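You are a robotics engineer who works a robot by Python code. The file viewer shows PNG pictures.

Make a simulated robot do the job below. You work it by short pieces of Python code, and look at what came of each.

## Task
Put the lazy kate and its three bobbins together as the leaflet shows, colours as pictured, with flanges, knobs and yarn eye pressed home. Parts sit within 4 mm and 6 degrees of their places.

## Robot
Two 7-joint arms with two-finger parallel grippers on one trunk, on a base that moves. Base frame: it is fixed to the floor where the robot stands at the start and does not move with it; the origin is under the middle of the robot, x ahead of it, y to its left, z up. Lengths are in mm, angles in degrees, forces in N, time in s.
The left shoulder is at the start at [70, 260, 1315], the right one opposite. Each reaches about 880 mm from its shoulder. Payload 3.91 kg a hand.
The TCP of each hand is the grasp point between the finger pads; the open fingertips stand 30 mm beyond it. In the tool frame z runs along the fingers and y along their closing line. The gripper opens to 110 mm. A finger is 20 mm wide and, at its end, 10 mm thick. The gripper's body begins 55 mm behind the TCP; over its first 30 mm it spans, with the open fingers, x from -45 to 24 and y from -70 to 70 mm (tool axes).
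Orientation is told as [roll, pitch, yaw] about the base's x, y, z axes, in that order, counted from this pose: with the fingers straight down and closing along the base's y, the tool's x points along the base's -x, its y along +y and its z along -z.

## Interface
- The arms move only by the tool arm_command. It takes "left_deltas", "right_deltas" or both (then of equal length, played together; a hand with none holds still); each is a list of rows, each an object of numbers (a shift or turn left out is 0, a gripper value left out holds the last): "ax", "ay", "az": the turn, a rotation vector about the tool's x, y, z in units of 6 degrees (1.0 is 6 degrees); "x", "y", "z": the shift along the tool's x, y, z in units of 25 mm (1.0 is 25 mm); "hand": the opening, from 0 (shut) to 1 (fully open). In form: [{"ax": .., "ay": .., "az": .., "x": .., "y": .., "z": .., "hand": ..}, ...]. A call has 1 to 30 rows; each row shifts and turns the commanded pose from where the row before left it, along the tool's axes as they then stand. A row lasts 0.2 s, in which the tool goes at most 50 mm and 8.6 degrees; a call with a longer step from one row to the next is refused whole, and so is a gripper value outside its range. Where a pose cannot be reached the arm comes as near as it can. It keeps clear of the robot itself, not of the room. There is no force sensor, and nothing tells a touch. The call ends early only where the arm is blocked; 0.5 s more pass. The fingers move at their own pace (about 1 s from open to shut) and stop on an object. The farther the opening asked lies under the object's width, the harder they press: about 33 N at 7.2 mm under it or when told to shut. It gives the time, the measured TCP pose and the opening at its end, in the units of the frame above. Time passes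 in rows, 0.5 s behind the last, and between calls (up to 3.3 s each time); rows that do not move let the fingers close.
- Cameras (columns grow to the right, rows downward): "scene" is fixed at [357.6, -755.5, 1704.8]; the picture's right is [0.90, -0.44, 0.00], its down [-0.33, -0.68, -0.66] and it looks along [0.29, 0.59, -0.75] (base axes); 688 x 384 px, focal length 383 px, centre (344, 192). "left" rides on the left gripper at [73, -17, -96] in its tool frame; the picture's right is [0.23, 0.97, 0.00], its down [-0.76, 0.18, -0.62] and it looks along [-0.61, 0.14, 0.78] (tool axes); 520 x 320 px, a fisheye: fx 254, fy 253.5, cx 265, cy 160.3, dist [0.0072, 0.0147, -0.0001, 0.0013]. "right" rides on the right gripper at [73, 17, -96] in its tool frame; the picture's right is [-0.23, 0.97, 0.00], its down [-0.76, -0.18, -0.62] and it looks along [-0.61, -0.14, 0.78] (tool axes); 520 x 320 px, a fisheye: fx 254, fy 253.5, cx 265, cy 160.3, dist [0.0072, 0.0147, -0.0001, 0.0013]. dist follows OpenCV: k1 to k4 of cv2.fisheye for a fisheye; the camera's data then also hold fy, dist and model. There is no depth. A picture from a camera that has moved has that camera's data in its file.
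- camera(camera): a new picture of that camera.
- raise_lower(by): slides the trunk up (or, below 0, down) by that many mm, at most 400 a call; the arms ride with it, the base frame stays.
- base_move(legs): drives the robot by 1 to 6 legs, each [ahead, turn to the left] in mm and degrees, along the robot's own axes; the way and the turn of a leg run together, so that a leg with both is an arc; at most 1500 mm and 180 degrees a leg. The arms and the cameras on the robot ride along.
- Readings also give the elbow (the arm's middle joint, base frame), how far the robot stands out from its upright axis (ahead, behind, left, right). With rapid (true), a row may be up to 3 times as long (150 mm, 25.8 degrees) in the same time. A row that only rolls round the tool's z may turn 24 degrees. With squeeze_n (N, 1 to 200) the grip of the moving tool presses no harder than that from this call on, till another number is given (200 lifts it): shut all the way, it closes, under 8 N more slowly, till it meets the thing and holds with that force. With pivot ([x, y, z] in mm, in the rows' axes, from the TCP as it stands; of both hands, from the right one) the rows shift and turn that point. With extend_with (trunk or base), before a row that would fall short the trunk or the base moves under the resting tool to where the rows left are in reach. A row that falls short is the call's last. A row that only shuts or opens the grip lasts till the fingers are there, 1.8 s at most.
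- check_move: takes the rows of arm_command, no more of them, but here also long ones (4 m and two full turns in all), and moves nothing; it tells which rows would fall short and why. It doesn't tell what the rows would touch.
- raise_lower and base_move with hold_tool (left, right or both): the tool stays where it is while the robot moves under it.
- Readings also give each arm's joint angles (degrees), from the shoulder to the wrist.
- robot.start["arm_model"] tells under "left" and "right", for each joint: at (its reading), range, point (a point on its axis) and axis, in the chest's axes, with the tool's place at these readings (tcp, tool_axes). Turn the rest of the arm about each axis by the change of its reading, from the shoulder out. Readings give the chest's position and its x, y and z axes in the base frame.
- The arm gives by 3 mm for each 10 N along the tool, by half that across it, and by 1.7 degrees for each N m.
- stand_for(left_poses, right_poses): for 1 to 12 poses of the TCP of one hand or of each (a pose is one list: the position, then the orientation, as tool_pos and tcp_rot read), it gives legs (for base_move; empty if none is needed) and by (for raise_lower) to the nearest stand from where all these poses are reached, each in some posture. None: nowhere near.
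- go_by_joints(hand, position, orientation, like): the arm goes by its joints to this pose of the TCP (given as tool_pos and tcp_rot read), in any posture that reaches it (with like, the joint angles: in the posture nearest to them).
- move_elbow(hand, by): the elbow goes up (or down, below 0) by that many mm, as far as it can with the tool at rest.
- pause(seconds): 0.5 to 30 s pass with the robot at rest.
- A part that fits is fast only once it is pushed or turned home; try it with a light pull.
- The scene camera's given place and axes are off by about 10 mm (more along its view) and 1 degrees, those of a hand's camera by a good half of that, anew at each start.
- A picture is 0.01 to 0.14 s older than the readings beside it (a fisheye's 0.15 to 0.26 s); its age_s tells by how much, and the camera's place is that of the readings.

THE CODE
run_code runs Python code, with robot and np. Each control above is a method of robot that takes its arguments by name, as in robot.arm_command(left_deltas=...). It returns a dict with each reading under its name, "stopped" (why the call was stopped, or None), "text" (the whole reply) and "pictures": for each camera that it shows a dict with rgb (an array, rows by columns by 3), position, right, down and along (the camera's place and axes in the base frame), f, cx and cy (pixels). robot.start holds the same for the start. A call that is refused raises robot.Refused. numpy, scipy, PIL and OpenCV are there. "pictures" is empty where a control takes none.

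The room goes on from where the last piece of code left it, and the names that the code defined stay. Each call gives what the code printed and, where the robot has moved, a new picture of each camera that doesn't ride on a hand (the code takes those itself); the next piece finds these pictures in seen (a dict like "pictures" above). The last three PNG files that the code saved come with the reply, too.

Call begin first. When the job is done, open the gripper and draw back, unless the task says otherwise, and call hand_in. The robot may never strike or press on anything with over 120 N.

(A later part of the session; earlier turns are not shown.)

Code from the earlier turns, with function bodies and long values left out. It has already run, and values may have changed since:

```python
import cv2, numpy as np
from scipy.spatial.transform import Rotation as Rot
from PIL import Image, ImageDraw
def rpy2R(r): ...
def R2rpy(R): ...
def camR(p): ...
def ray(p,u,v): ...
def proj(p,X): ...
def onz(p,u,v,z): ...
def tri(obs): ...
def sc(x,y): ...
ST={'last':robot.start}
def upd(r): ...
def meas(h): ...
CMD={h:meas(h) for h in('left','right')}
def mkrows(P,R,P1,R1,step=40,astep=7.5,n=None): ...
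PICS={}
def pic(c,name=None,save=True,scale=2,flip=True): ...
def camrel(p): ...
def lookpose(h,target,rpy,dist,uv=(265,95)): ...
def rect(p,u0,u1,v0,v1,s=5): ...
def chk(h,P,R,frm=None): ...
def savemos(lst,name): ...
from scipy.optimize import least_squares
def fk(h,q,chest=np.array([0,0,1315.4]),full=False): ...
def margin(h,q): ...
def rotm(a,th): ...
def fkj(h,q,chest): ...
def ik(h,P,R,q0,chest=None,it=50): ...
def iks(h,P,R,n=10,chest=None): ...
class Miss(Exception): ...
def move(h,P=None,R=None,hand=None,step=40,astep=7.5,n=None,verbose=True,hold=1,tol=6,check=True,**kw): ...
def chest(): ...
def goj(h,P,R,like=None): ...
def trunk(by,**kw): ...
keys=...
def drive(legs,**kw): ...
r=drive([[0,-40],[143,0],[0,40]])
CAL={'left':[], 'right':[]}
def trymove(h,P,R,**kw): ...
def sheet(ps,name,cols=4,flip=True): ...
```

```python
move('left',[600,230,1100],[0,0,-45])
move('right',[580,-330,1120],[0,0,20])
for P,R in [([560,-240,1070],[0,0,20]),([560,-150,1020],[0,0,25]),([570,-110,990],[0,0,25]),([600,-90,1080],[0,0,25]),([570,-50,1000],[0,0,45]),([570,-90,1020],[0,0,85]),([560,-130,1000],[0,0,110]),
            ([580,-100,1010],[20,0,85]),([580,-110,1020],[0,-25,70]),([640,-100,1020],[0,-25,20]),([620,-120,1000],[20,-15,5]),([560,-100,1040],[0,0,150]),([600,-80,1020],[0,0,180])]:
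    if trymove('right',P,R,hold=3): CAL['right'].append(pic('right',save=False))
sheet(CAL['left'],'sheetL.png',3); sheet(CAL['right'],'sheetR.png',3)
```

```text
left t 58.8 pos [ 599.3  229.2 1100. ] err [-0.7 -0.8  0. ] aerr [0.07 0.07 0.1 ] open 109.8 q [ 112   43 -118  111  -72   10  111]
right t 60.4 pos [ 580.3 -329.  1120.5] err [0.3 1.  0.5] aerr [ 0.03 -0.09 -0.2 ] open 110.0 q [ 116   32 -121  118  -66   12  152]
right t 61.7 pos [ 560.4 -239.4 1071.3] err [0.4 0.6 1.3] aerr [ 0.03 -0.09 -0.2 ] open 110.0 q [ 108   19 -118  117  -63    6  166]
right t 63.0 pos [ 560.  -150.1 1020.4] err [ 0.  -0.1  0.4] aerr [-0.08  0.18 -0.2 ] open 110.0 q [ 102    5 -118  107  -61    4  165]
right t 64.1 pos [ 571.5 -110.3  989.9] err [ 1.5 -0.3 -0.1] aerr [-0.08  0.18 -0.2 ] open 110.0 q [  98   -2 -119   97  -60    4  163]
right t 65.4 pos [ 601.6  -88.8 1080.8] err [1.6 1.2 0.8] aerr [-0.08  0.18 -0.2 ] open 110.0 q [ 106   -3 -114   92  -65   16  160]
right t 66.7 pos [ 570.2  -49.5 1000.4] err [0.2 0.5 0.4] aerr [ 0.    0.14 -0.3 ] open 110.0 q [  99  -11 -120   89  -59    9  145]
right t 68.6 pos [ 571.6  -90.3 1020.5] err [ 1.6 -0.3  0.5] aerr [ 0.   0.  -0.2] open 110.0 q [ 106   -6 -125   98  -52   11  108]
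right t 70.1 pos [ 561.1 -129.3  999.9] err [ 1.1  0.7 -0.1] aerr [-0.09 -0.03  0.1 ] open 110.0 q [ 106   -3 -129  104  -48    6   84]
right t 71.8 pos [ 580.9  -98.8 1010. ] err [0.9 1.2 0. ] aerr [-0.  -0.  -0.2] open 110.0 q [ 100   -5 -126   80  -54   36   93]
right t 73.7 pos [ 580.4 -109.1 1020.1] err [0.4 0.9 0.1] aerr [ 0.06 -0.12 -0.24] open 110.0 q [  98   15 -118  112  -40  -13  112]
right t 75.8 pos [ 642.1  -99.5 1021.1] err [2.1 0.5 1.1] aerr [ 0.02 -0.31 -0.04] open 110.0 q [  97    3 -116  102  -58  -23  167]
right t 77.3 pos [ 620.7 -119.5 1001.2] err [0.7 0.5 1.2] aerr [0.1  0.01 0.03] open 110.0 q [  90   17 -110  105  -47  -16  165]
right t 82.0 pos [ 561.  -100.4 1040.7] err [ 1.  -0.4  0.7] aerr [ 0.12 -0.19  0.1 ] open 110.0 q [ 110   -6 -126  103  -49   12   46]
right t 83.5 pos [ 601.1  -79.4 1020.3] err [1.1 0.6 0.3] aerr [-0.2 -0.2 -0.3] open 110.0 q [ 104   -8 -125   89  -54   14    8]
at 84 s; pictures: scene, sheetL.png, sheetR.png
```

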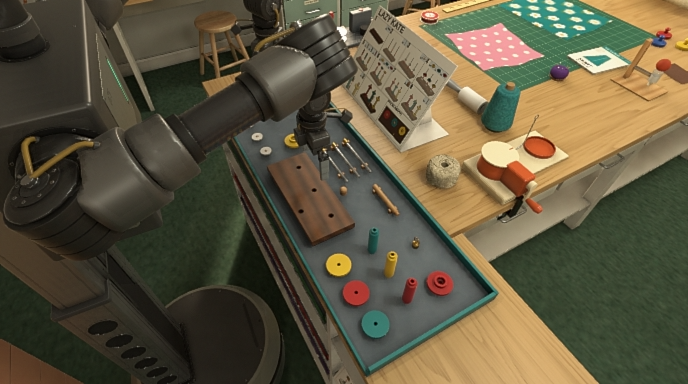

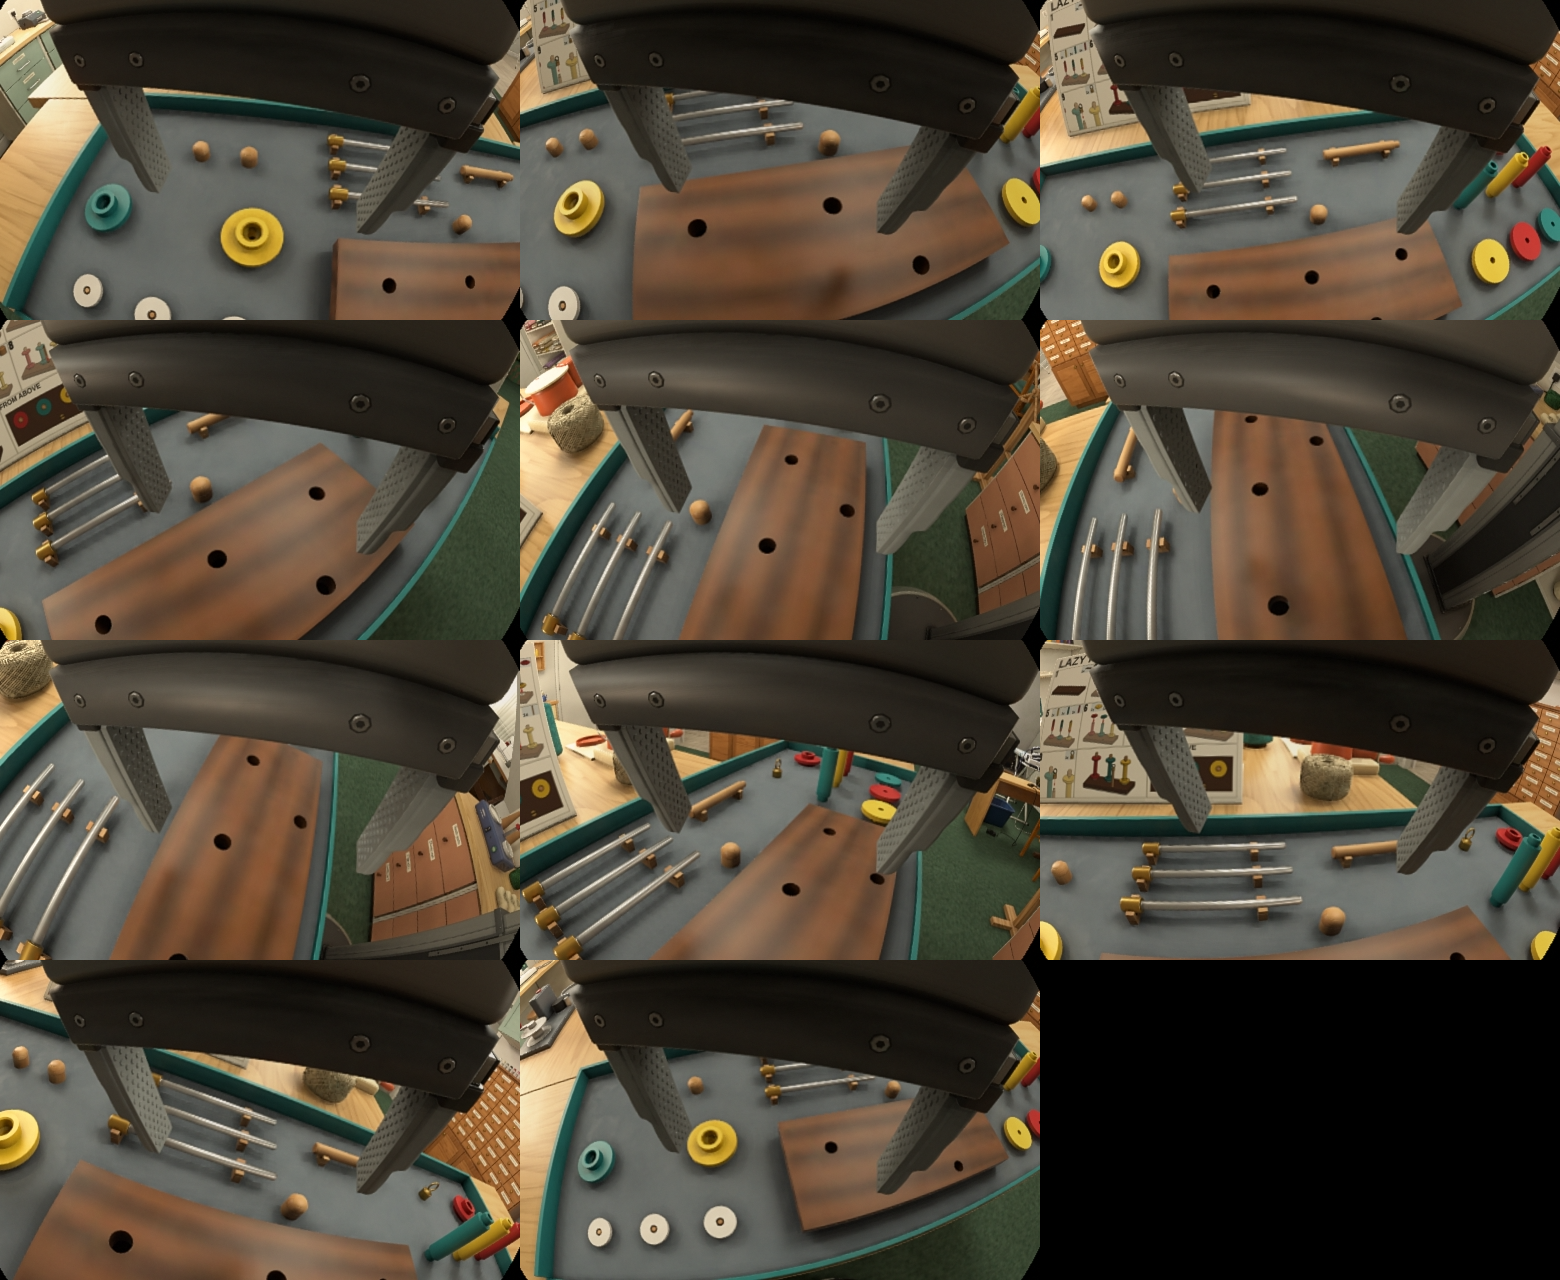

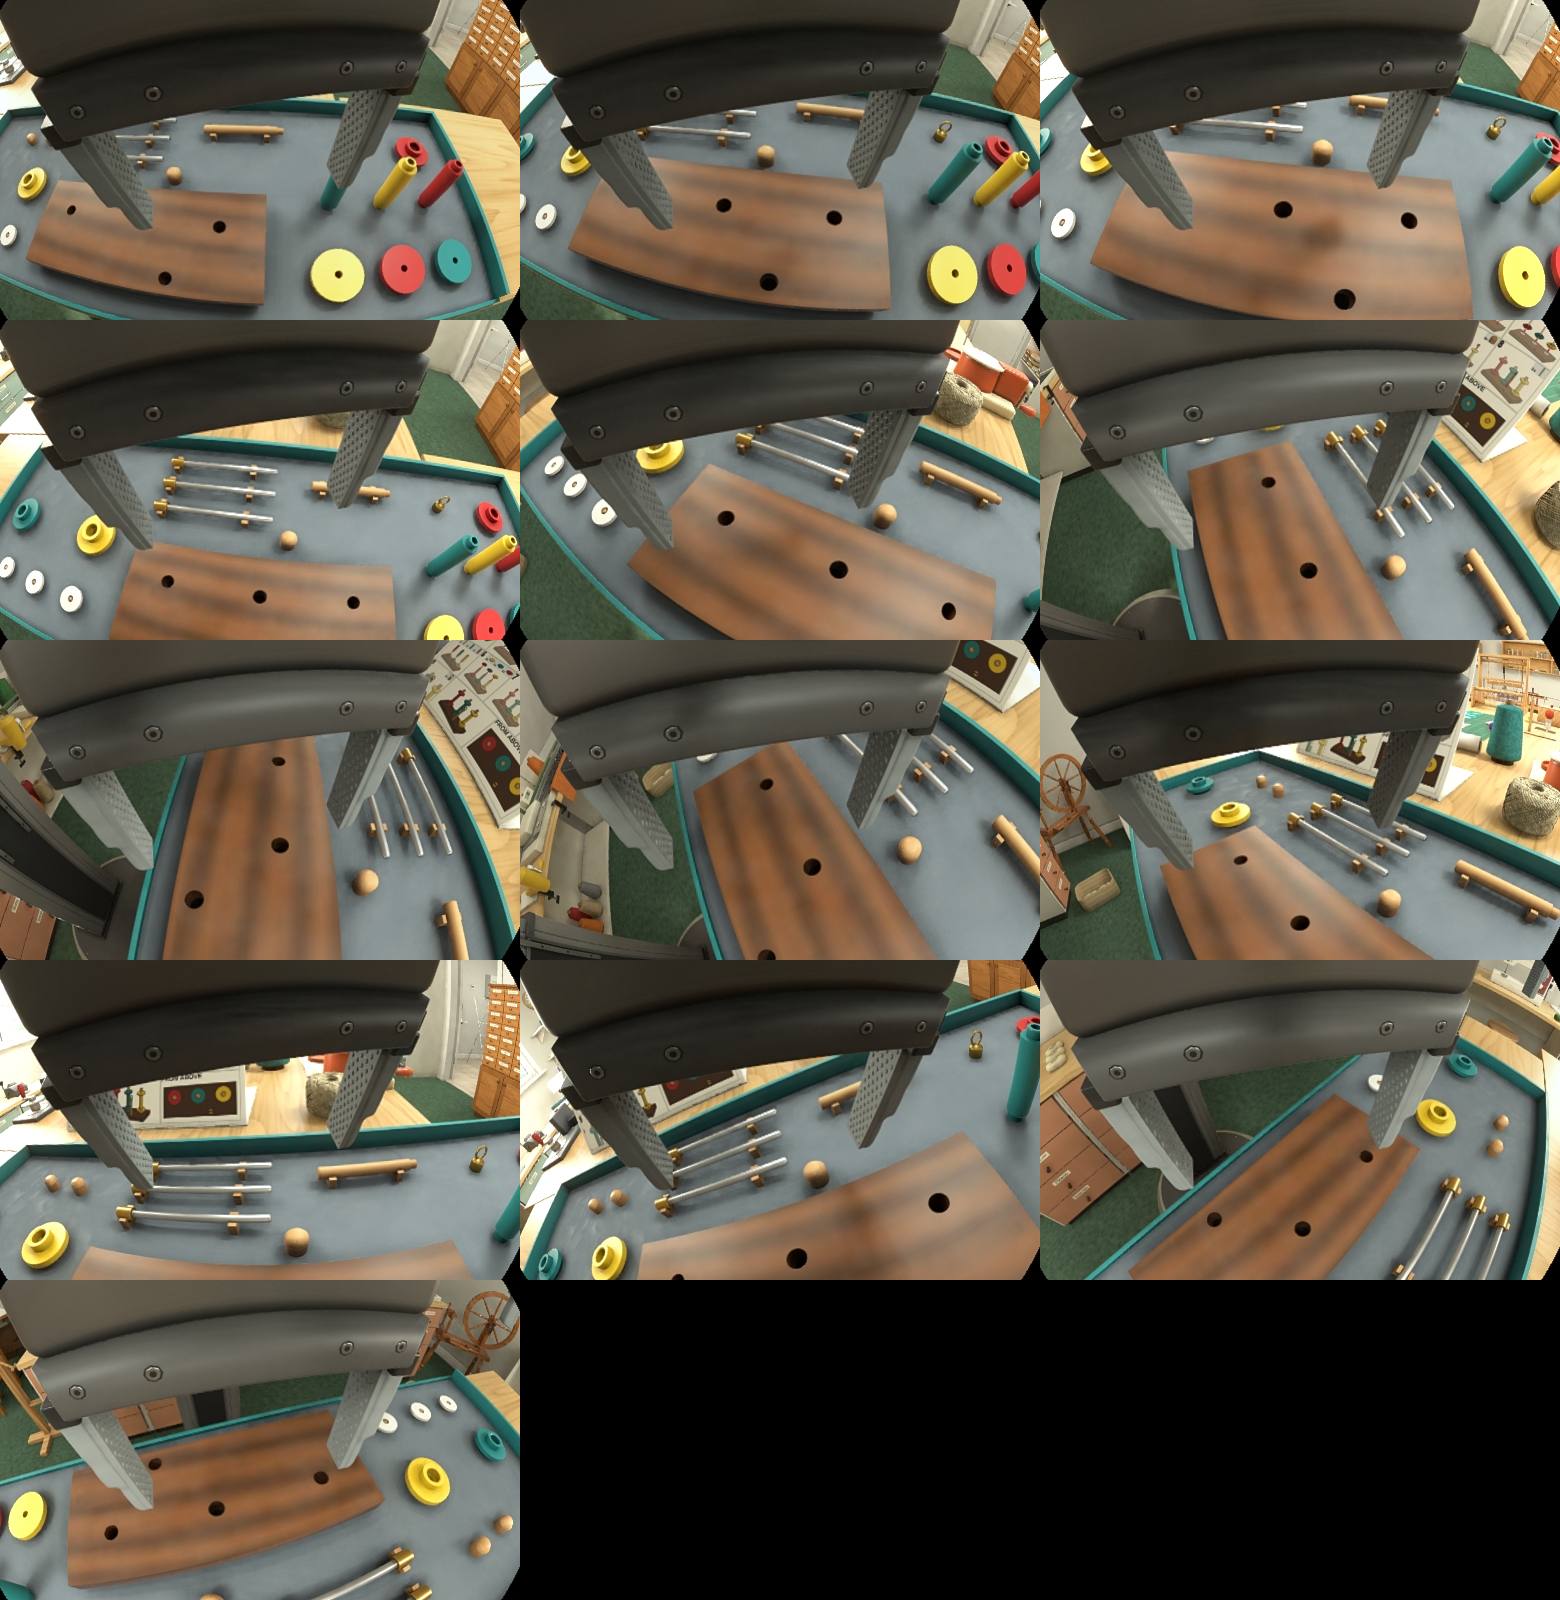

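```python
for h in CAL:
    a=np.array([camrel(p)[0] for p in CAL[h]]); print(h,a.mean(0),a.std(0))
    Rs=Rot.from_matrix([camrel(p)[1] for p in CAL[h]]); m=Rs.mean(); print(m.as_matrix().T.round(4).tolist(),np.degrees((m.inv()*Rs).as_rotvec()).std(0))
def ortho(p,c,half,s=4,interp=cv2.INTER_CUBIC):
    # top view, up = +x, left = +y
    g=(np.arange(int(2*half*s))+.5)/s-half
    X=np.stack(np.broadcast_arrays(c[0]-g[:,None],c[1]-g[None,:],c[2]),-1)
    m=proj(p,X).astype(np.float32)
    ok=(m[...,0]>0)&(m[...,0]<p['rgb'].shape[1]-1)&(m[...,1]>0)&(m[...,1]<p['rgb'].shape[0]-1)
    return cv2.remap(p['rgb'],m[...,0],m[...,1],interp),X,ok
from scipy import ndimage as ndi
def findhole(p,c,r=6.5,half=22):
    im,X,ok=ortho(p,c,half)
    g=im[...,0].astype(float); 
    bg=np.median(g[ok]) if ok.any() else 0
    lab,n=ndi.label((g<bg*0.5)&ok)
    best=None
    for i in range(1,n+1):
        m=ndi.binary_fill_holes(lab==i); A=m.sum()/16
        if not 0.6*np.pi*r*r<A<1.6*np.pi*r*r: continue
        ring=ndi.binary_dilation(m,iterations=10)&~ndi.binary_dilation(m,iterations=5)
        if not ok[ring].all() or m[0].any() or m[-1].any() or m[:,0].any() or m[:,-1].any(): continue
        if np.percentile(im[...,0][ring].astype(float)-im[...,2][ring],3)<12: continue
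        cs,_=cv2.findContours(m.astype(np.uint8),cv2.RETR_EXTERNAL,cv2.CHAIN_APPROX_NONE)
        pts=X[cs[0][:,0,1],cs[0][:,0,0]][:,:2]; cc=X[m].mean(0); rr=np.linalg.norm(pts-cc[:2],axis=1)
        if rr.std()<0.35: best=(cc,np.sqrt(A/np.pi),rr.std())
    return best
H0=[np.array(x,float) for x in([576,0,918],[582,-92,918],[588,-184,918],[522,-140,918])]
OBS=[]
for h in CAL:
    for k,p in enumerate(CAL[h]):
        for j,c in enumerate(H0):
            b=findhole(p,c)
            if b: OBS.append((h,k,j,proj(p,b[0]))); print(h,k,j,b[0],round(b[1],2),round(b[2],2))
```

```text
left [ 72.91 -16.28 -95.55] [1.05 1.   0.6 ]
[[0.2272, 0.9738, 0.0001], [-0.7618, 0.1778, -0.6229], [-0.6066, 0.1415, 0.7823]] [0.06 0.08 0.09]
right [ 73.58  17.2  -95.51] [1.17 0.87 0.8 ]
[[-0.2271, 0.9739, 0.0005], [-0.7616, -0.1773, -0.6233], [-0.6069, -0.1419, 0.782]] [0.06 0.08 0.05]
left 0 0 [572.72  -6.01 918.  ] 7.0 0.11
left 0 1 [ 580.06 -106.09  918.  ] 6.77 0.15
left 1 0 [571.84  -3.15 918.  ] 7.1 0.11
left 1 1 [ 579.22 -104.24  918.  ] 7.05 0.1
left 2 0 [571.86  -3.57 918.  ] 6.91 0.1
left 2 1 [ 579.19 -104.02  918.  ] 6.87 0.15
left 3 0 [572.24   0.01 918.  ] 7.17 0.1
left 3 1 [ 579.55 -101.12  918.  ] 7.07 0.09
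left 4 1 [583.02 -99.45 918.  ] 7.0 0.12
left 4 3 [ 523.14 -154.51  918.  ] 6.91 0.14
left 5 0 [577.78   3.03 918.  ] 7.06 0.19
left 5 1 [585.01 -96.96 918.  ] 6.77 0.17
left 5 2 [ 592.6  -196.36  918.  ] 6.27 0.23
left 5 3 [ 525.75 -151.27  918.  ] 6.73 0.16
left 6 1 [581.72 -96.16 918.  ] 6.95 0.13
left 6 2 [ 588.64 -196.12  918.  ] 6.61 0.18
left 6 3 [ 521.76 -150.7   918.  ] 6.81 0.16
left 7 1 [578.72 -95.25 918.  ] 6.79 0.13
left 7 2 [ 585.99 -193.46  918.  ] 6.17 0.14
left 7 3 [ 520.02 -149.45  918.  ] 6.93 0.16
left 9 0 [570.71  -5.9  918.  ] 7.13 0.1
left 10 0 [572.83  -4.44 918.  ] 6.91 0.12
right 0 0 [570.63  -2.85 918.  ] 6.69 0.15
right 0 2 [ 585.84 -199.25  918.  ] 6.72 0.13
right 1 1 [ 578.36 -101.33  918.  ] 6.69 0.13
right 1 2 [ 585.83 -198.48  918.  ] 6.77 0.1
right 1 3 [ 520.9  -154.57  918.  ] 6.9 0.1
right 2 1 [ 579.37 -100.61  918.  ] 6.72 0.12
right 2 2 [ 586.66 -197.18  918.  ] 6.78 0.1
right 2 3 [ 522.18 -153.59  918.  ] 6.91 0.1
right 3 0 [573.48  -2.08 918.  ] 6.71 0.15
right 3 1 [580.91 -99.65 918.  ] 6.66 0.14
right 3 2 [ 588.39 -197.14  918.  ] 6.81 0.1
right 4 0 [571.73  -1.71 918.  ] 6.82 0.14
right 4 1 [579.14 -99.48 918.  ] 6.85 0.09
right 4 2 [ 586.59 -197.06  918.  ] 6.9 0.1
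right 5 0 [571.22  -8.15 918.  ] 6.52 0.16
right 5 1 [ 578.38 -104.29  918.  ] 6.67 0.13
right 6 0 [570.13 -11.22 918.  ] 6.36 0.19
right 7 0 [569.22  -5.95 918.  ] 6.6 0.16
right 7 1 [ 577.13 -104.    918.  ] 6.7 0.12
right 8 0 [570.44  -9.38 918.  ] 6.54 0.19
right 8 1 [ 578.18 -105.46  918.  ] 6.77 0.1
right 10 1 [582.95 -98.17 918.  ] 6.91 0.12
right 10 2 [ 590.83 -195.84  918.  ] 6.99 0.1
right 11 0 [572.95 -11.13 918.  ] 6.39 0.17
right 12 0 [578.   -12.66 918.  ] 6.53 0.15
at 84 s; pictures: none, as the robot has not moved
```

```python
NOM={}
for h,sg in(('left',-1),('right',1)):
    m=Rot.from_matrix([camrel(p)[1] for p in CAL[h]]).mean().as_matrix()
    NOM[h]=(np.array([73,17*sg,-96.]),m)
def tcp_est(h,p):
    P,R=p['tcp']; Rc=Rot.from_matrix(camR(p)).as_matrix()@NOM[h][1].T
    Rm=Rot.from_matrix([R,Rc]).mean().as_matrix()
    Pc=p['position']-Rm@NOM[h][0]
    return (P+Pc)/2,Rm
def mkcam(p,P,R,mount):
    q=dict(p); M=R@mount[1]; q['position']=P+R@mount[0]; q['right'],q['down'],q['along']=M.T; q['T']=(P,R); return q
def mounts(x): return {h:(NOM[h][0]+x[6*i:6*i+3],Rot.from_rotvec(np.radians(x[6*i+3:6*i+6])).as_matrix()@NOM[h][1]) for i,h in enumerate(('left','right'))}
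def BA(OBS,pts0,sp=0.5,sa=0.08,spx=0.25,off=False):
    views=sorted({(o[0],o[1]) for o in OBS}); T={v:tcp_est(v[0],CAL[v[0]][v[1]]) for v in views}
    n=len(pts0); grp={v:[o for o in OBS if (o[0],o[1])==v] for v in views}
    def f(x):
        M=mounts(x); pts=x[12:12+3*n].reshape(n,3); d=x[12+3*n:-3].reshape(-1,6); res=[]
        for v,dd in zip(views,d):
            P,R=T[v]; q=mkcam(CAL[v[0]][v[1]],P+dd[:3]+(x[-3:] if v[0]=='left' else 0),Rot.from_rotvec(np.radians(dd[3:])).as_matrix()@R,M[v[0]])
            res.append(((proj(q,pts[[o[2] for o in grp[v]]])-np.array([o[3] for o in grp[v]]))/spx).ravel())
        return np.r_[np.concatenate(res),(d/([sp]*3+[sa]*3)).ravel(),x[:12]/np.array(([5]*3+[0.8]*3)*2),x[-3:]/(3 if off else 0.01)]
    x0=np.r_[np.zeros(12),np.ravel(pts0),np.zeros(6*len(views)+3)]
    s=least_squares(f,x0,loss='soft_l1',f_scale=2); x=s.x
    cov=np.linalg.inv(s.jac.T@s.jac); sd=np.sqrt(np.diag(cov))
    print('px rms',np.sqrt(np.mean(s.fun[:2*len(OBS)]**2))*spx,'pose rms',x[12+3*n:-3].reshape(-1,6).std(0),'off',x[-3:],sd[-3:])
    print('mount',x[:12],'\n sd',sd[:12])
    print(np.c_[x[12:12+3*n].reshape(n,3),sd[12:12+3*n].reshape(n,3)])
    return mounts(x),x[12:12+3*n].reshape(n,3),s
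MNT,HP,s_=BA(OBS,H0)
BA(OBS,H0,off=True);
```

```text
px rms 0.08662000401408433 pose rms [0.39 0.39 0.31 0.02 0.02 0.02] off [-0. -0.  0.] [0.01 0.01 0.01]
mount [-5.29  2.77  4.01 -0.07 -0.2   0.41  1.03 -3.46 -3.1   0.26 -0.15  0.67] 
 sd [0.66 0.62 0.82 0.15 0.18 0.12 0.8  0.69 0.89 0.15 0.21 0.13]
[[ 577.41   -3.82  915.92    0.26    0.26    0.81]
 [ 584.07 -103.78  915.69    0.24    0.22    0.76]
 [ 590.82 -203.94  915.53    0.37    0.37    0.85]
 [ 524.32 -157.94  915.67    0.3     0.34    0.84]]
px rms 0.08524892273205625 pose rms [0.38 0.38 0.3  0.02 0.02 0.02] off [-0.43 -0.41  0.8 ] [0.47 0.45 1.32]
mount [-5.19  3.14  4.47 -0.04 -0.24  0.38  1.02 -3.32 -3.34  0.3  -0.14  0.63] 
 sd [0.67 0.67 1.03 0.15 0.19 0.12 0.82 0.74 1.12 0.15 0.21 0.14]
[[ 577.19   -4.01  916.32    0.35    0.35    1.04]
 [ 583.89 -103.9   916.22    0.3     0.26    1.05]
 [ 590.69 -203.9   916.13    0.4     0.38    1.15]
 [ 524.25 -158.01  916.28    0.34    0.35    1.16]]
at 84 s; pictures: none, as the robot has not moved
```

```python
def cal(h,p):
    P,R=tcp_est(h,p); q=mkcam(p,P,R,MNT[h]); q['h']=h; return q
def toolcam(h,p): return mkcam(p,np.zeros(3),np.eye(3),MNT[h])
def zoom(p,uv,half=30,s=8,polys=(),pts=(),flip=True,grid=False,gamma=1.0):
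    hw,hh=(half,half) if np.isscalar(half) else half
    u0,v0=uv; gx=(np.arange(2*hw*s)+.5)/s-hw; gy=(np.arange(2*hh*s)+.5)/s-hh; sg=-1 if flip else 1
    U,V=np.meshgrid(u0+sg*gx,v0+sg*gy)
    im=cv2.remap(p['rgb'],U.astype(np.float32),V.astype(np.float32),cv2.INTER_CUBIC)
    if gamma!=1: im=(255*(im/255.)**gamma).astype(np.uint8)
    im=np.ascontiguousarray(im)
    def tp(X): return ((sg*(proj(p,X)-[u0,v0])+[hw,hh])*s-.5)
    cols=[(0,255,0),(255,0,255),(0,255,255),(255,255,255),(255,128,0)]
    for i,pl in enumerate(polys):
        col=cols[0]
        if isinstance(pl,tuple): pl,ci=pl; col=cols[ci]
        cv2.polylines(im,[(tp(np.array(pl,float))*16).astype(np.int32)],False,col,1,cv2.LINE_AA,4)
    for X in pts:
        c=tp(np.array(X,float)); cv2.drawMarker(im,tuple(int(round(a)) for a in c),(255,0,255),cv2.MARKER_CROSS,12,1)
    return im
def dens(pl,n=8):
    pl=np.array(pl,float); return np.vstack([np.linspace(a,b,n) for a,b in zip(pl[:-1],pl[1:])])
ims=[]
for h in('left','right'):
    avg=dict(CAL[h][0]); avg['rgb']=np.mean([p['rgb'] for p in CAL[h]],0).astype(np.uint8); q=toolcam(h,avg); row=[]
    for sg in(1,-1):
        y=55*sg
        row.append(zoom(q,proj(q,[0,y,20]),40,8,[dens([[10,y,-30],[10,y,30],[-10,y,30],[-10,y,-30]]),dens([[10,y,30],[10,y+10*sg,30],[10,y+10*sg,0]])],gamma=.7))
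    ims.append(row)
savemos(ims,'f.png')
```

```text
at 84 s; pictures: f.png
```

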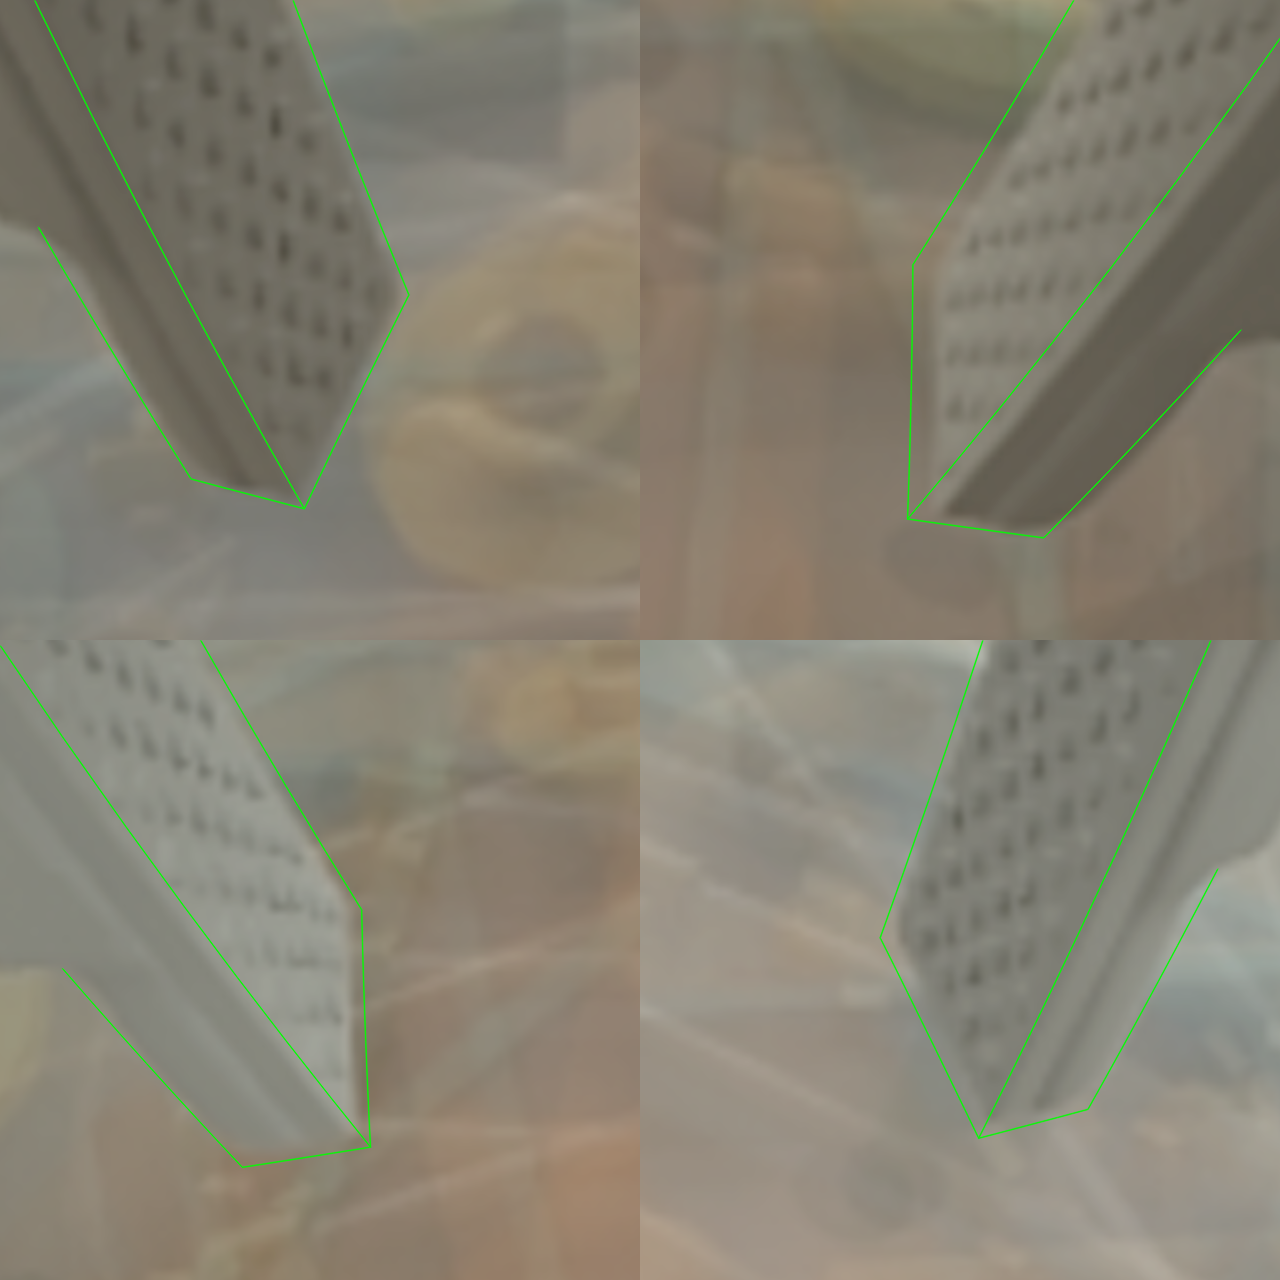

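```python
def snap(h,name=None):
    p=cal(h,pic(h,save=False))
    if name: PICS[name]=p
    return p
def show(p,name='v.png',s=3,gamma=1):
    im=p['rgb']
    if gamma!=1: im=(255*(im/255.)**gamma).astype(np.uint8)
    Image.fromarray(im).resize((im.shape[1]*s,im.shape[0]*s),Image.LANCZOS).rotate(180 if 'model' in p else 0).save(name)
PV=[]
for P,R in [([720,10,990],[0,0,180]),([730,-10,990],[0,0,90]),([730,0,990],[0,0,20]),([690,10,975],[0,-20,20]),([740,-170,1000],[0,0,20]),([720,-170,990],[0,0,180])]:
    if trymove('right',P,R,hold=3,astep=8.4): PV.append(snap('right'))
sheet(PV,'sheet.png',3)
show(PV[2],'a.png'); show(PV[4],'b.png')
```

```text
MISS [720, 10, 990] [0, 0, 180] right hand would fall short: row 3, 4 (row 3: joint 2 at its end (1 is at the shoulder); short by 4.0 mm and 0.0 degrees; no clear posture reaches the last pose
MISS [730, -10, 990] [0, 0, 90] right hand would fall short: row 9, 10, 11 (row 9: joint 2 at its end (1 is at the shoulder); short by 7.0 mm and 4.0 degrees; no clear posture reaches the last
MISS [730, 0, 990] [0, 0, 20] right hand would fall short: row 16, 17, 18, 19, 20 (row 16: joint 2 at its end (1 is at the shoulder); short by 7.0 mm and 6.0 degrees; no clear posture reache
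right t 88.2 pos [691.5  10.7 976.3] err [1.5 0.7 1.3] aerr [ 0.01 -0.31 -0.03] open 110.0 q [ 80 -13 -98  59 -67 -21 139]
right t 90.2 pos [ 741.6 -169.9 1000.5] err [1.6 0.1 0.5] aerr [ 0.14 -0.38  0.1 ] open 110.0 q [  90   -2 -110   49  -74   13  123]
right t 94.9 pos [ 722.  -168.6  989.5] err [ 2.   1.4 -0.5] aerr [ 0.   0.2 -0.1] open 110.0 q [  97   -2 -129   64  -57   23  -20]
Traceback (most recent call last):
  File "code24", line 14, in <module>
    show(PV[2],'a.png'); show(PV[4],'b.png')
                              ~~^^^
IndexError: list index out of range
at 95 s; pictures: scene, sheet.png, a.png
```

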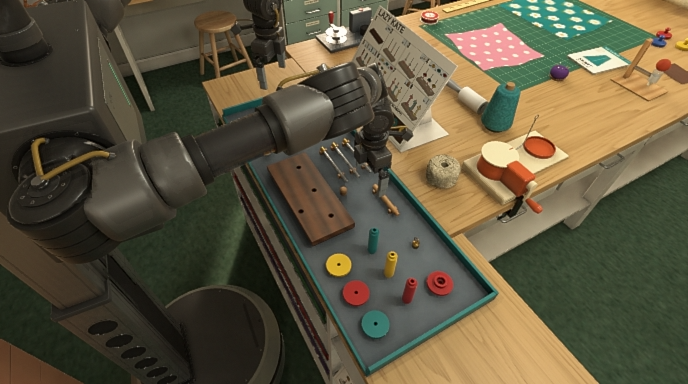

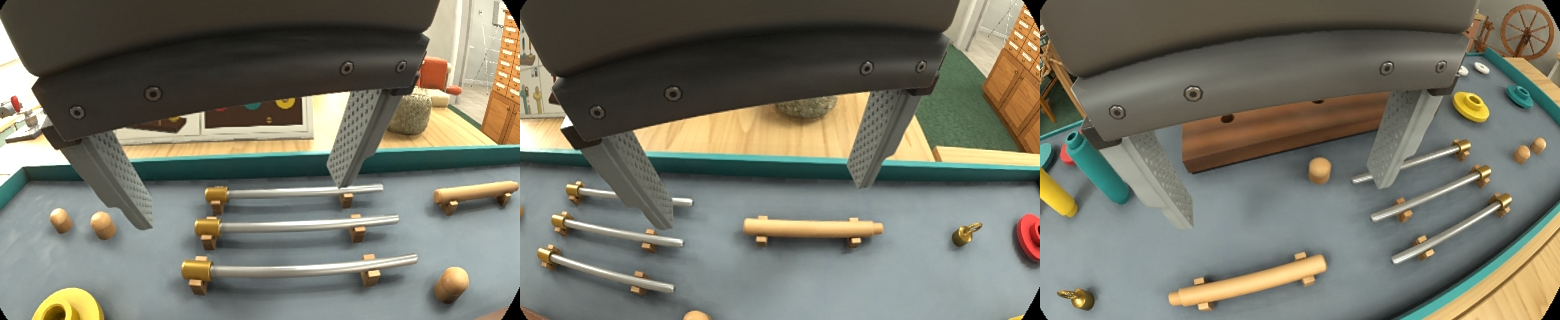

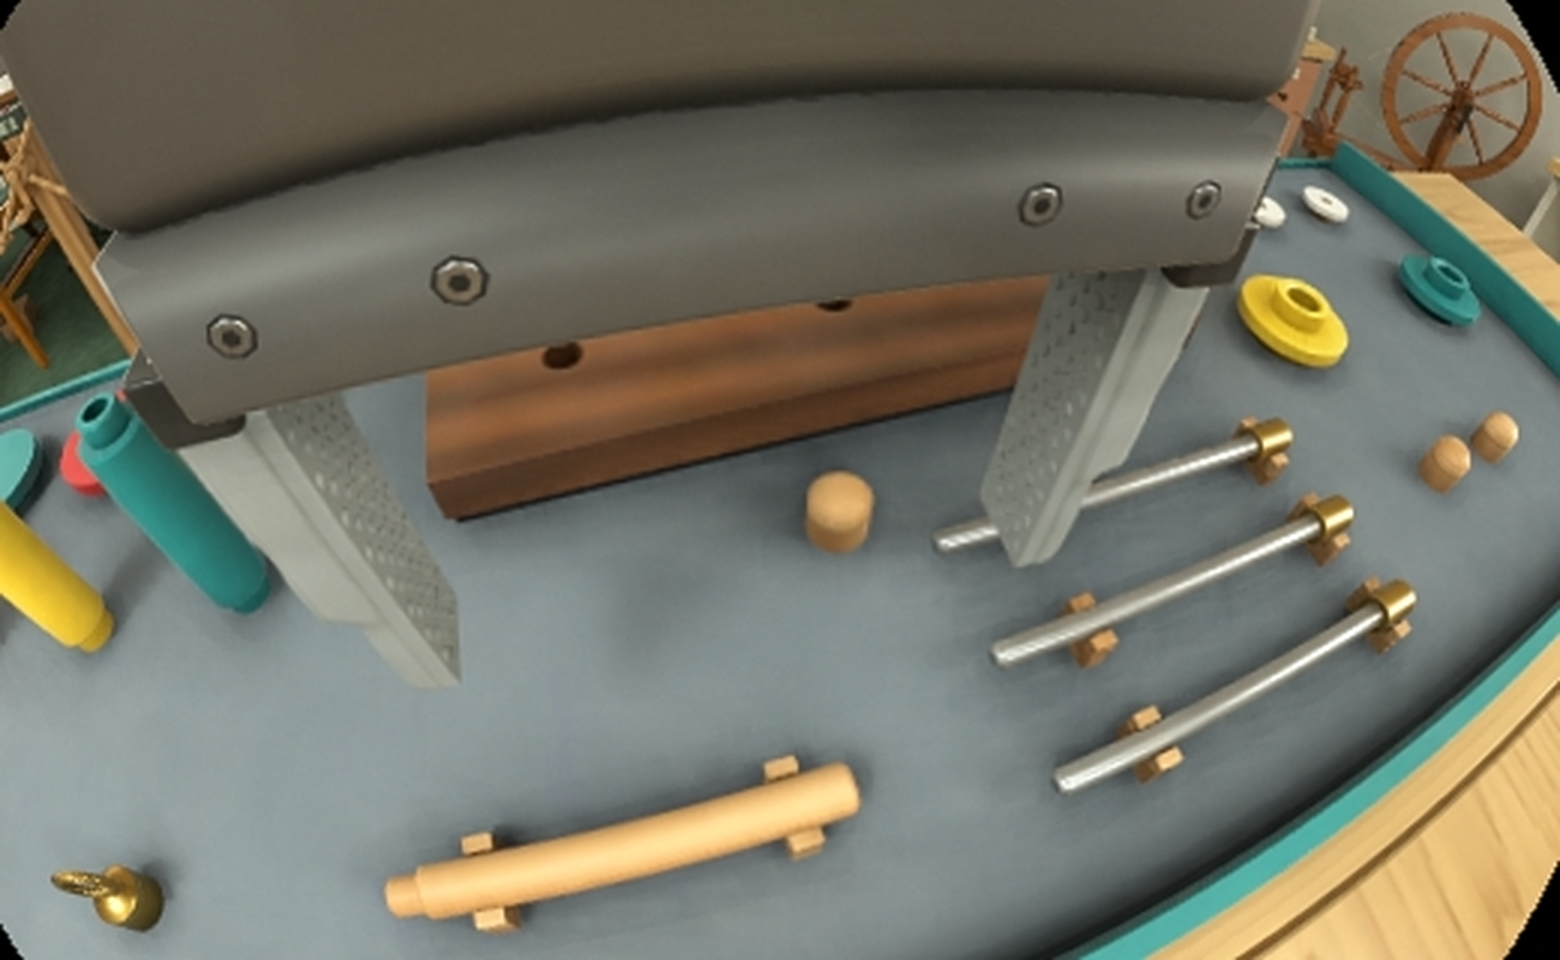

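```python
def snap(h,name=None):
    p=cal(h,pic(h,save=False)); p['open']=ST['last'][h+'_opening']
    if name: PICS[name]=p
    return p
BODY={'left':[(0,0),(1560,0),(1560,120),(1500,240),(1500,320),(1450,410),(1405,462),(1310,430),(800,312),(300,275),(230,272),(145,95),(100,0)],
      'right':[(0,0),(1325,0),(1290,120),(1245,288),(1160,290),(700,325),(250,415),(245,435),(165,450),(120,385),(95,260),(0,100)]}
def gmask(p):
    if 'mask' in p: return p['mask']
    m=np.zeros((320,520),np.uint8); h=p['h']
    cv2.fillPoly(m,[np.array([(519-x/3,319-y/3) for x,y in BODY[h]]).round().astype(np.int32)],1)
    q=toolcam(h,p); w=p.get('open',110)/2
    for sg in(1,-1):
        for (z0,z1,t) in((-55,-25,18),(-25,0,15),(0,30,10)):
            X=np.array([[x,sg*y,z] for x in(-10,10) for y in(w,w+t) for z in(z0,z1)])
            cv2.fillPoly(m,[cv2.convexHull(proj(q,X).round().astype(np.int32))],1)
    m|=(p['rgb'].max(2)<4).astype(np.uint8)&(np.hypot(*np.meshgrid(np.arange(520)-265,np.arange(320)-160))>270)
    p['mask']=cv2.dilate(m,np.ones((3,3),np.uint8)); return p['mask']
def unit(v): v=np.array(v,float); return v/np.linalg.norm(v)
def basis(a):
    a=unit(a); e=np.cross(a,[0,1,0] if abs(a[1])<.9 else [1,0,0]); e=unit(e); return e,np.cross(a,e)
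def m_side(p,c,a,r,s0,s1,n=10,sides=(1,-1)):
    a=unit(a); v=p['position']-c; v=v-a*(v@a); d=np.linalg.norm(v); v=v/d; w=np.cross(a,v); k=min(r/d,.99); out=[]
    for sg in sides: out.append(c+np.linspace(s0,s1,n)[:,None]*a+r*(k*v+sg*np.sqrt(1-k*k)*w))
    X=np.vstack(out); return X,np.tile(a,(len(X),1))
def m_circ(p,c,a,r,part='all',n=24,span=75):
    a=unit(a); v=p['position']-c; v=unit(v-a*(v@a)); w=np.cross(a,v)
    th={'all':np.linspace(0,360,n,endpoint=False),'near':np.linspace(-span,span,n//2),'far':180+np.linspace(-span,span,n//2),'sides':np.r_[90+np.linspace(-span,span,n//2),270+np.linspace(-span,span,n//2)]}[part]; th=np.radians(th)[:,None]
    return c+r*(np.cos(th)*v+np.sin(th)*w),-np.sin(th)*v+np.cos(th)*w
def cat(*l): return np.vstack([x[0] for x in l]),np.vstack([x[1] for x in l])
def efit(model,x0,cams,search=(5,3,2,2),sig=None,feat=None,verbose=True,ming=6):
    x=np.array(x0,float); x0=x.copy(); sig=np.full(len(x),20.) if sig is None else np.array(sig,float)
    for S in search:
        data=[]
        for p in cams:
            X,T=model(x,p); uv=proj(p,X); t=proj(p,X+T*.2)-uv; t/=np.linalg.norm(t,axis=1)[:,None]+1e-12; nn=np.c_[-t[:,1],t[:,0]]
            o=np.arange(-S-1,S+1.01,.25); G=(uv[:,None]+o[None,:,None]*nn[:,None]).astype(np.float32)
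            img=p['rgb'].astype(np.float32) if feat is None else feat(p['rgb'].astype(np.float32))
            prof=sum(cv2.remap(img,G[...,0]+np.float32(k)*t[:,:1].astype(np.float32),G[...,1]+np.float32(k)*t[:,1:].astype(np.float32),cv2.INTER_CUBIC) for k in(-1,0,1))/3
            if prof.ndim==2: prof=prof[...,None]
            g=np.linalg.norm(prof[:,4:]-prof[:,:-4],axis=2); oo=o[2:-2]
            bad=cv2.remap(gmask(p) if 'h' in p else np.zeros(p['rgb'].shape[:2],np.uint8),G[...,0],G[...,1],cv2.INTER_NEAREST,borderValue=1)[:,4:-4].any(1)
            pk=np.zeros_like(g,bool); pk[:,1:-1]=(g[:,1:-1]>=g[:,:-2])&(g[:,1:-1]>=g[:,2:])
            i=np.argmax(g*pk*np.exp(-(oo/S)**2/1.5),1); ar=np.arange(len(i)); good=~bad&pk[ar,i]&(g[ar,i]>ming)
            ii=np.clip(i,1,g.shape[1]-2); den=g[ar,ii-1]-2*g[ar,ii]+g[ar,ii+1]; sub=np.clip(.5*(g[ar,ii-1]-g[ar,ii+1])/np.where(den==0,1,den),-.5,.5)
            data.append((p,good,uv+(oo[i]+.25*sub)[:,None]*nn,nn))
        def f(x): return np.r_[np.concatenate([((proj(p,model(x,p)[0])-e)*nn).sum(1)[g] for p,g,e,nn in data])/.5,(x-x0)/sig]
        s=least_squares(f,x,loss='soft_l1',f_scale=1); x=s.x
    if verbose: print('fit',x,'n',[int(d[1].sum()) for d in data],'med px',round(float(np.median(np.abs(s.fun[:-len(x)]))*.5),2))
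    return x
def overlay(model,x,cams,name='o.png',half=40,s=5,cols=4,gamma=1):
    ims=[]
    for p in cams:
        X,T=model(x,p); uv=proj(p,X); c=(uv.min(0)+uv.max(0))/2
        ims.append(zoom(p,c,half,s,[[a-t*.5,a+t*.5] for a,t in zip(X,T)],flip='model' in p,gamma=gamma))
    while len(ims)%cols and len(ims)>cols: ims.append(np.zeros_like(ims[0]))
    savemos([ims[i:i+cols] for i in range(0,len(ims),cols)],name)
for p in PV: p['open']=110
CC={h:[cal(h,p) for p in CAL[h]] for h in CAL}
def f3(x,y): return (519-(x-1)/3,319-(y-1)/3)
show(PV[0],'a.png'); show(PV[1],'b.png')
```

```text
at 95 s; pictures: a.png, b.png
```

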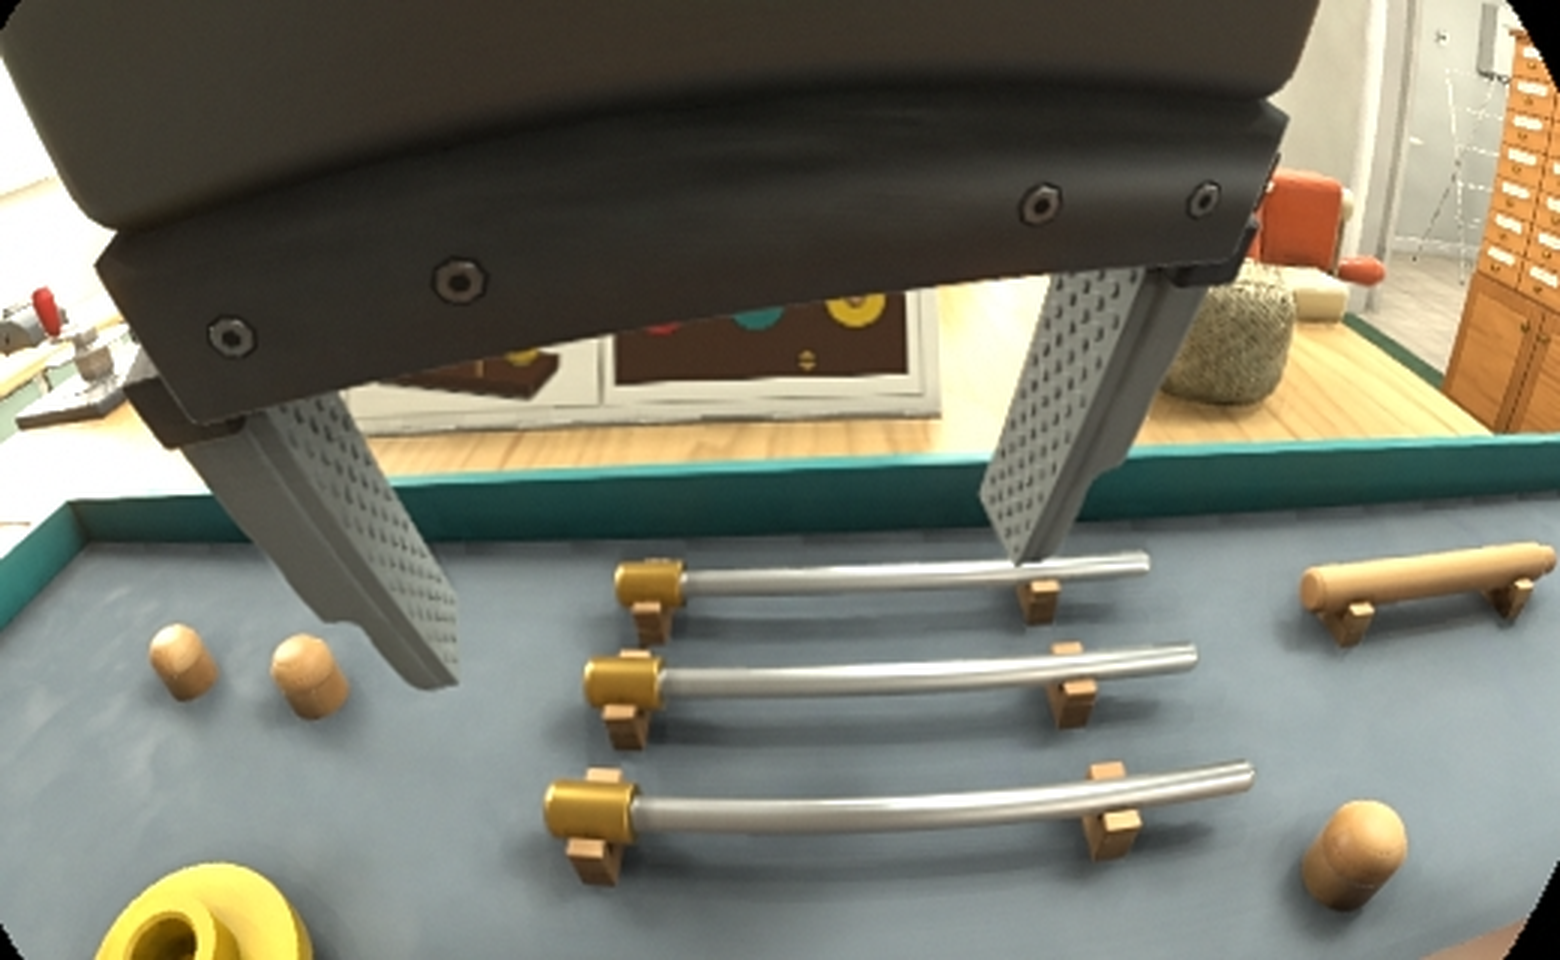

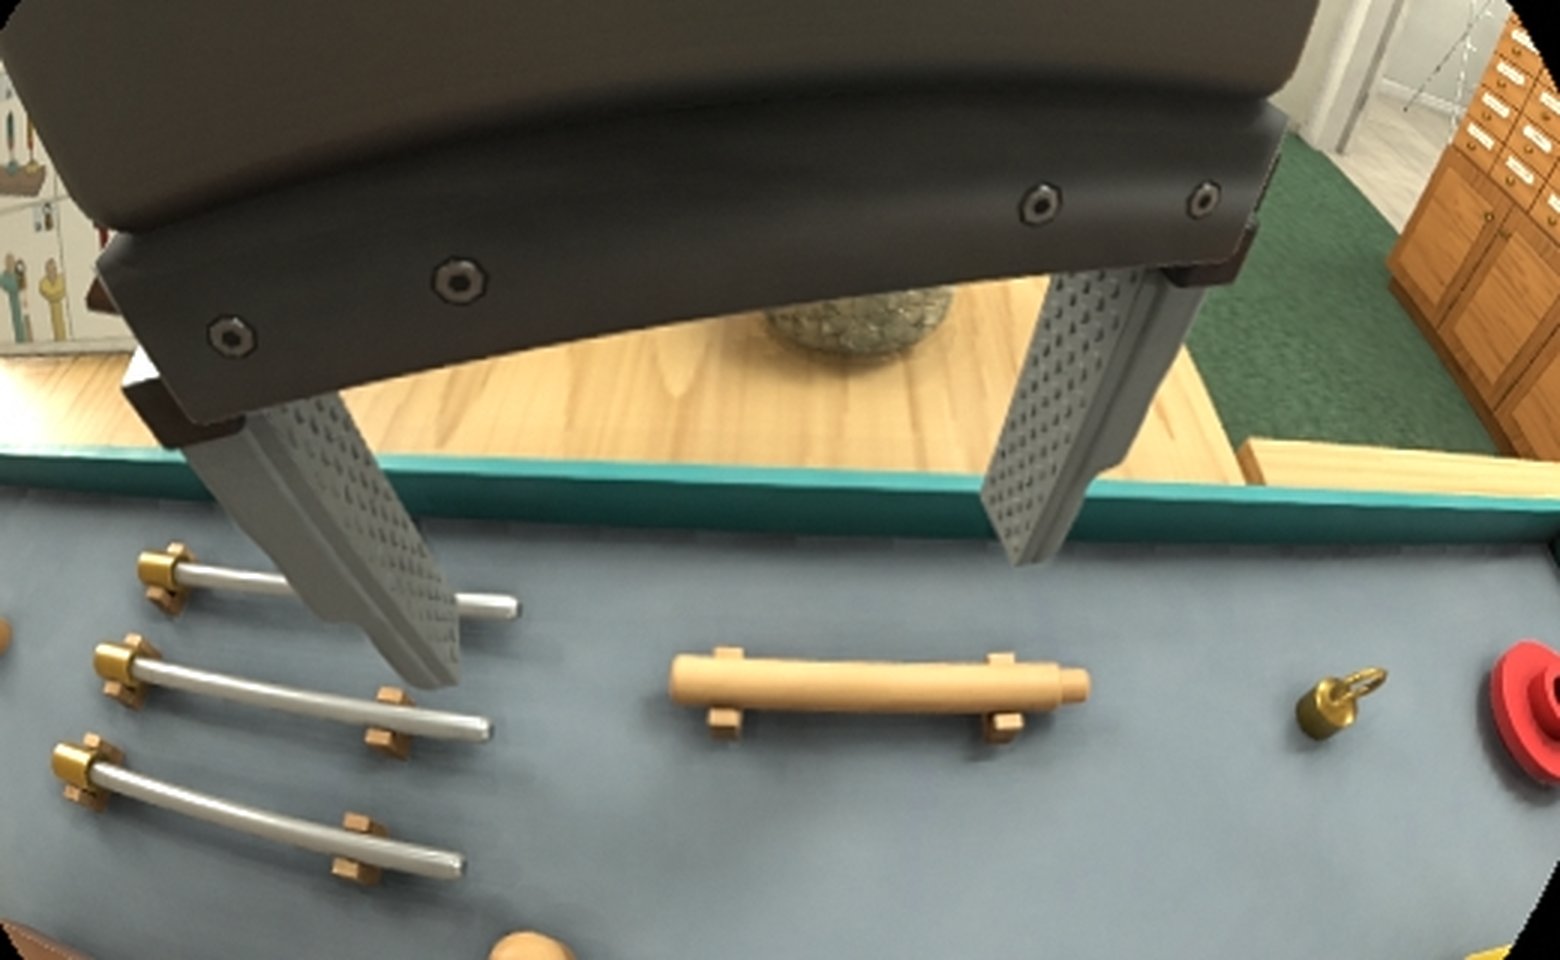

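```python
def T3(*o): return tri([(p,*f3(x,y)) for p,x,y in o])
A,B,C=PV
tips=[T3((A,1250,775),(B,462,866),(C,940,543)),T3((A,1193,657),(B,489,730),(C,997,656)),T3((A,1146,563),(B,517,607),(C,1061,781))]
fer=[T3((A,636,811),(B,91,772),(C,1257,444)),T3((A,662,682),(B,134,667),(C,1318,522)),T3((A,684,583),(B,176,572),(C,1380,609))]
for t,f in zip(tips,fer): print(t,f,np.linalg.norm(t[0]-f[0]))
print('post',T3((A,1311,590),(B,671,680),(C,856,787)),T3((B,1088,686),(C,390,898)))
print('knob',T3((A,1365,835),(C,840,493)), 'cradle foot',T3((A,1362,643),(B,739,738)),T3((A,1092,860),(B,334,880)))
print('board corner',tri([(C,*f3(428,484)),(CC['right'][1],519-(883-520),319-184)]), )
def pinmodel(x,p):
    c=x[:3]; a=unit([x[3],-1,x[4]])
    return cat(m_side(p,c,a,x[5],5,95,14),m_side(p,c,a,x[5],115,130,3),m_side(p,c,a,x[6],-15,-2,4))
cams=PV+[CC['right'][k] for k in(3,6,9,10)]+[CC['left'][k] for k in(2,4,5,6,7,8)]
PIN=[]
for t,f in zip(tips,fer):
    a=t[0]-f[0]; x=efit(pinmodel,np.r_[f[0],a[0]/-a[1],a[2]/-a[1],4,6.5],cams,search=(3,2,2),sig=[5,.01,5,.1,.1,2,2]); PIN.append(x)
overlay(pinmodel,PIN[0],cams[:3]+cams[-5:],half=(125,60),s=3,cols=2)
```

```text
(array([ 686.65, -101.3 ,  902.09]), [1.33, 1.03, 1.42]) (array([677.56,  39.34, 902.65]), [2.51, 0.96, 1.73]) 140.93074017057594
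(array([726.38, -98.73, 901.75]), [0.75, 0.73, 1.14]) (array([717.2 ,  41.61, 902.81]), [1.7, 0.66, 1.7]) 140.643297730973
(array([766.09, -96.19, 902.67]), [0.54, 0.92, 1.33]) (array([756.58,  43.74, 903.37]), [1.44, 0.6, 1.73]) 140.2547330485672
post (array([ 750.28, -147.72,  902.3 ]), [0.94, 0.48, 1.61]) (array([ 758.04, -268.24,  901.83]), [0.46, 0.53])
knob (array([ 663.48, -124.23,  904.63]), [0.75, 0.57]) cradle foot (array([ 739.07, -168.34,  889.31]), [0.58, 0.64]) (array([673.03, -61.62, 893.53]), [1.36, 1.1])
board corner (array([ 636.22, -252.13,  914.16]), [2.08, 1.92])
fit [676.79  39.34 901.66   0.07   0.     3.06   6.6 ] n [42, 42, 30, 41, 14, 42, 42, 41, 29, 28, 40, 41, 42] med px 0.46
fit [716.42  41.61 902.17   0.07   0.     3.02   6.08] n [42, 42, 42, 40, 27, 31, 33, 29, 35, 29, 33, 42, 42] med px 0.43
fit [756.18  43.74 902.69   0.07  -0.     2.92   5.86] n [41, 24, 42, 42, 42, 35, 39, 23, 42, 29, 16, 42, 42] med px 0.44
at 95 s; pictures: o.png
```

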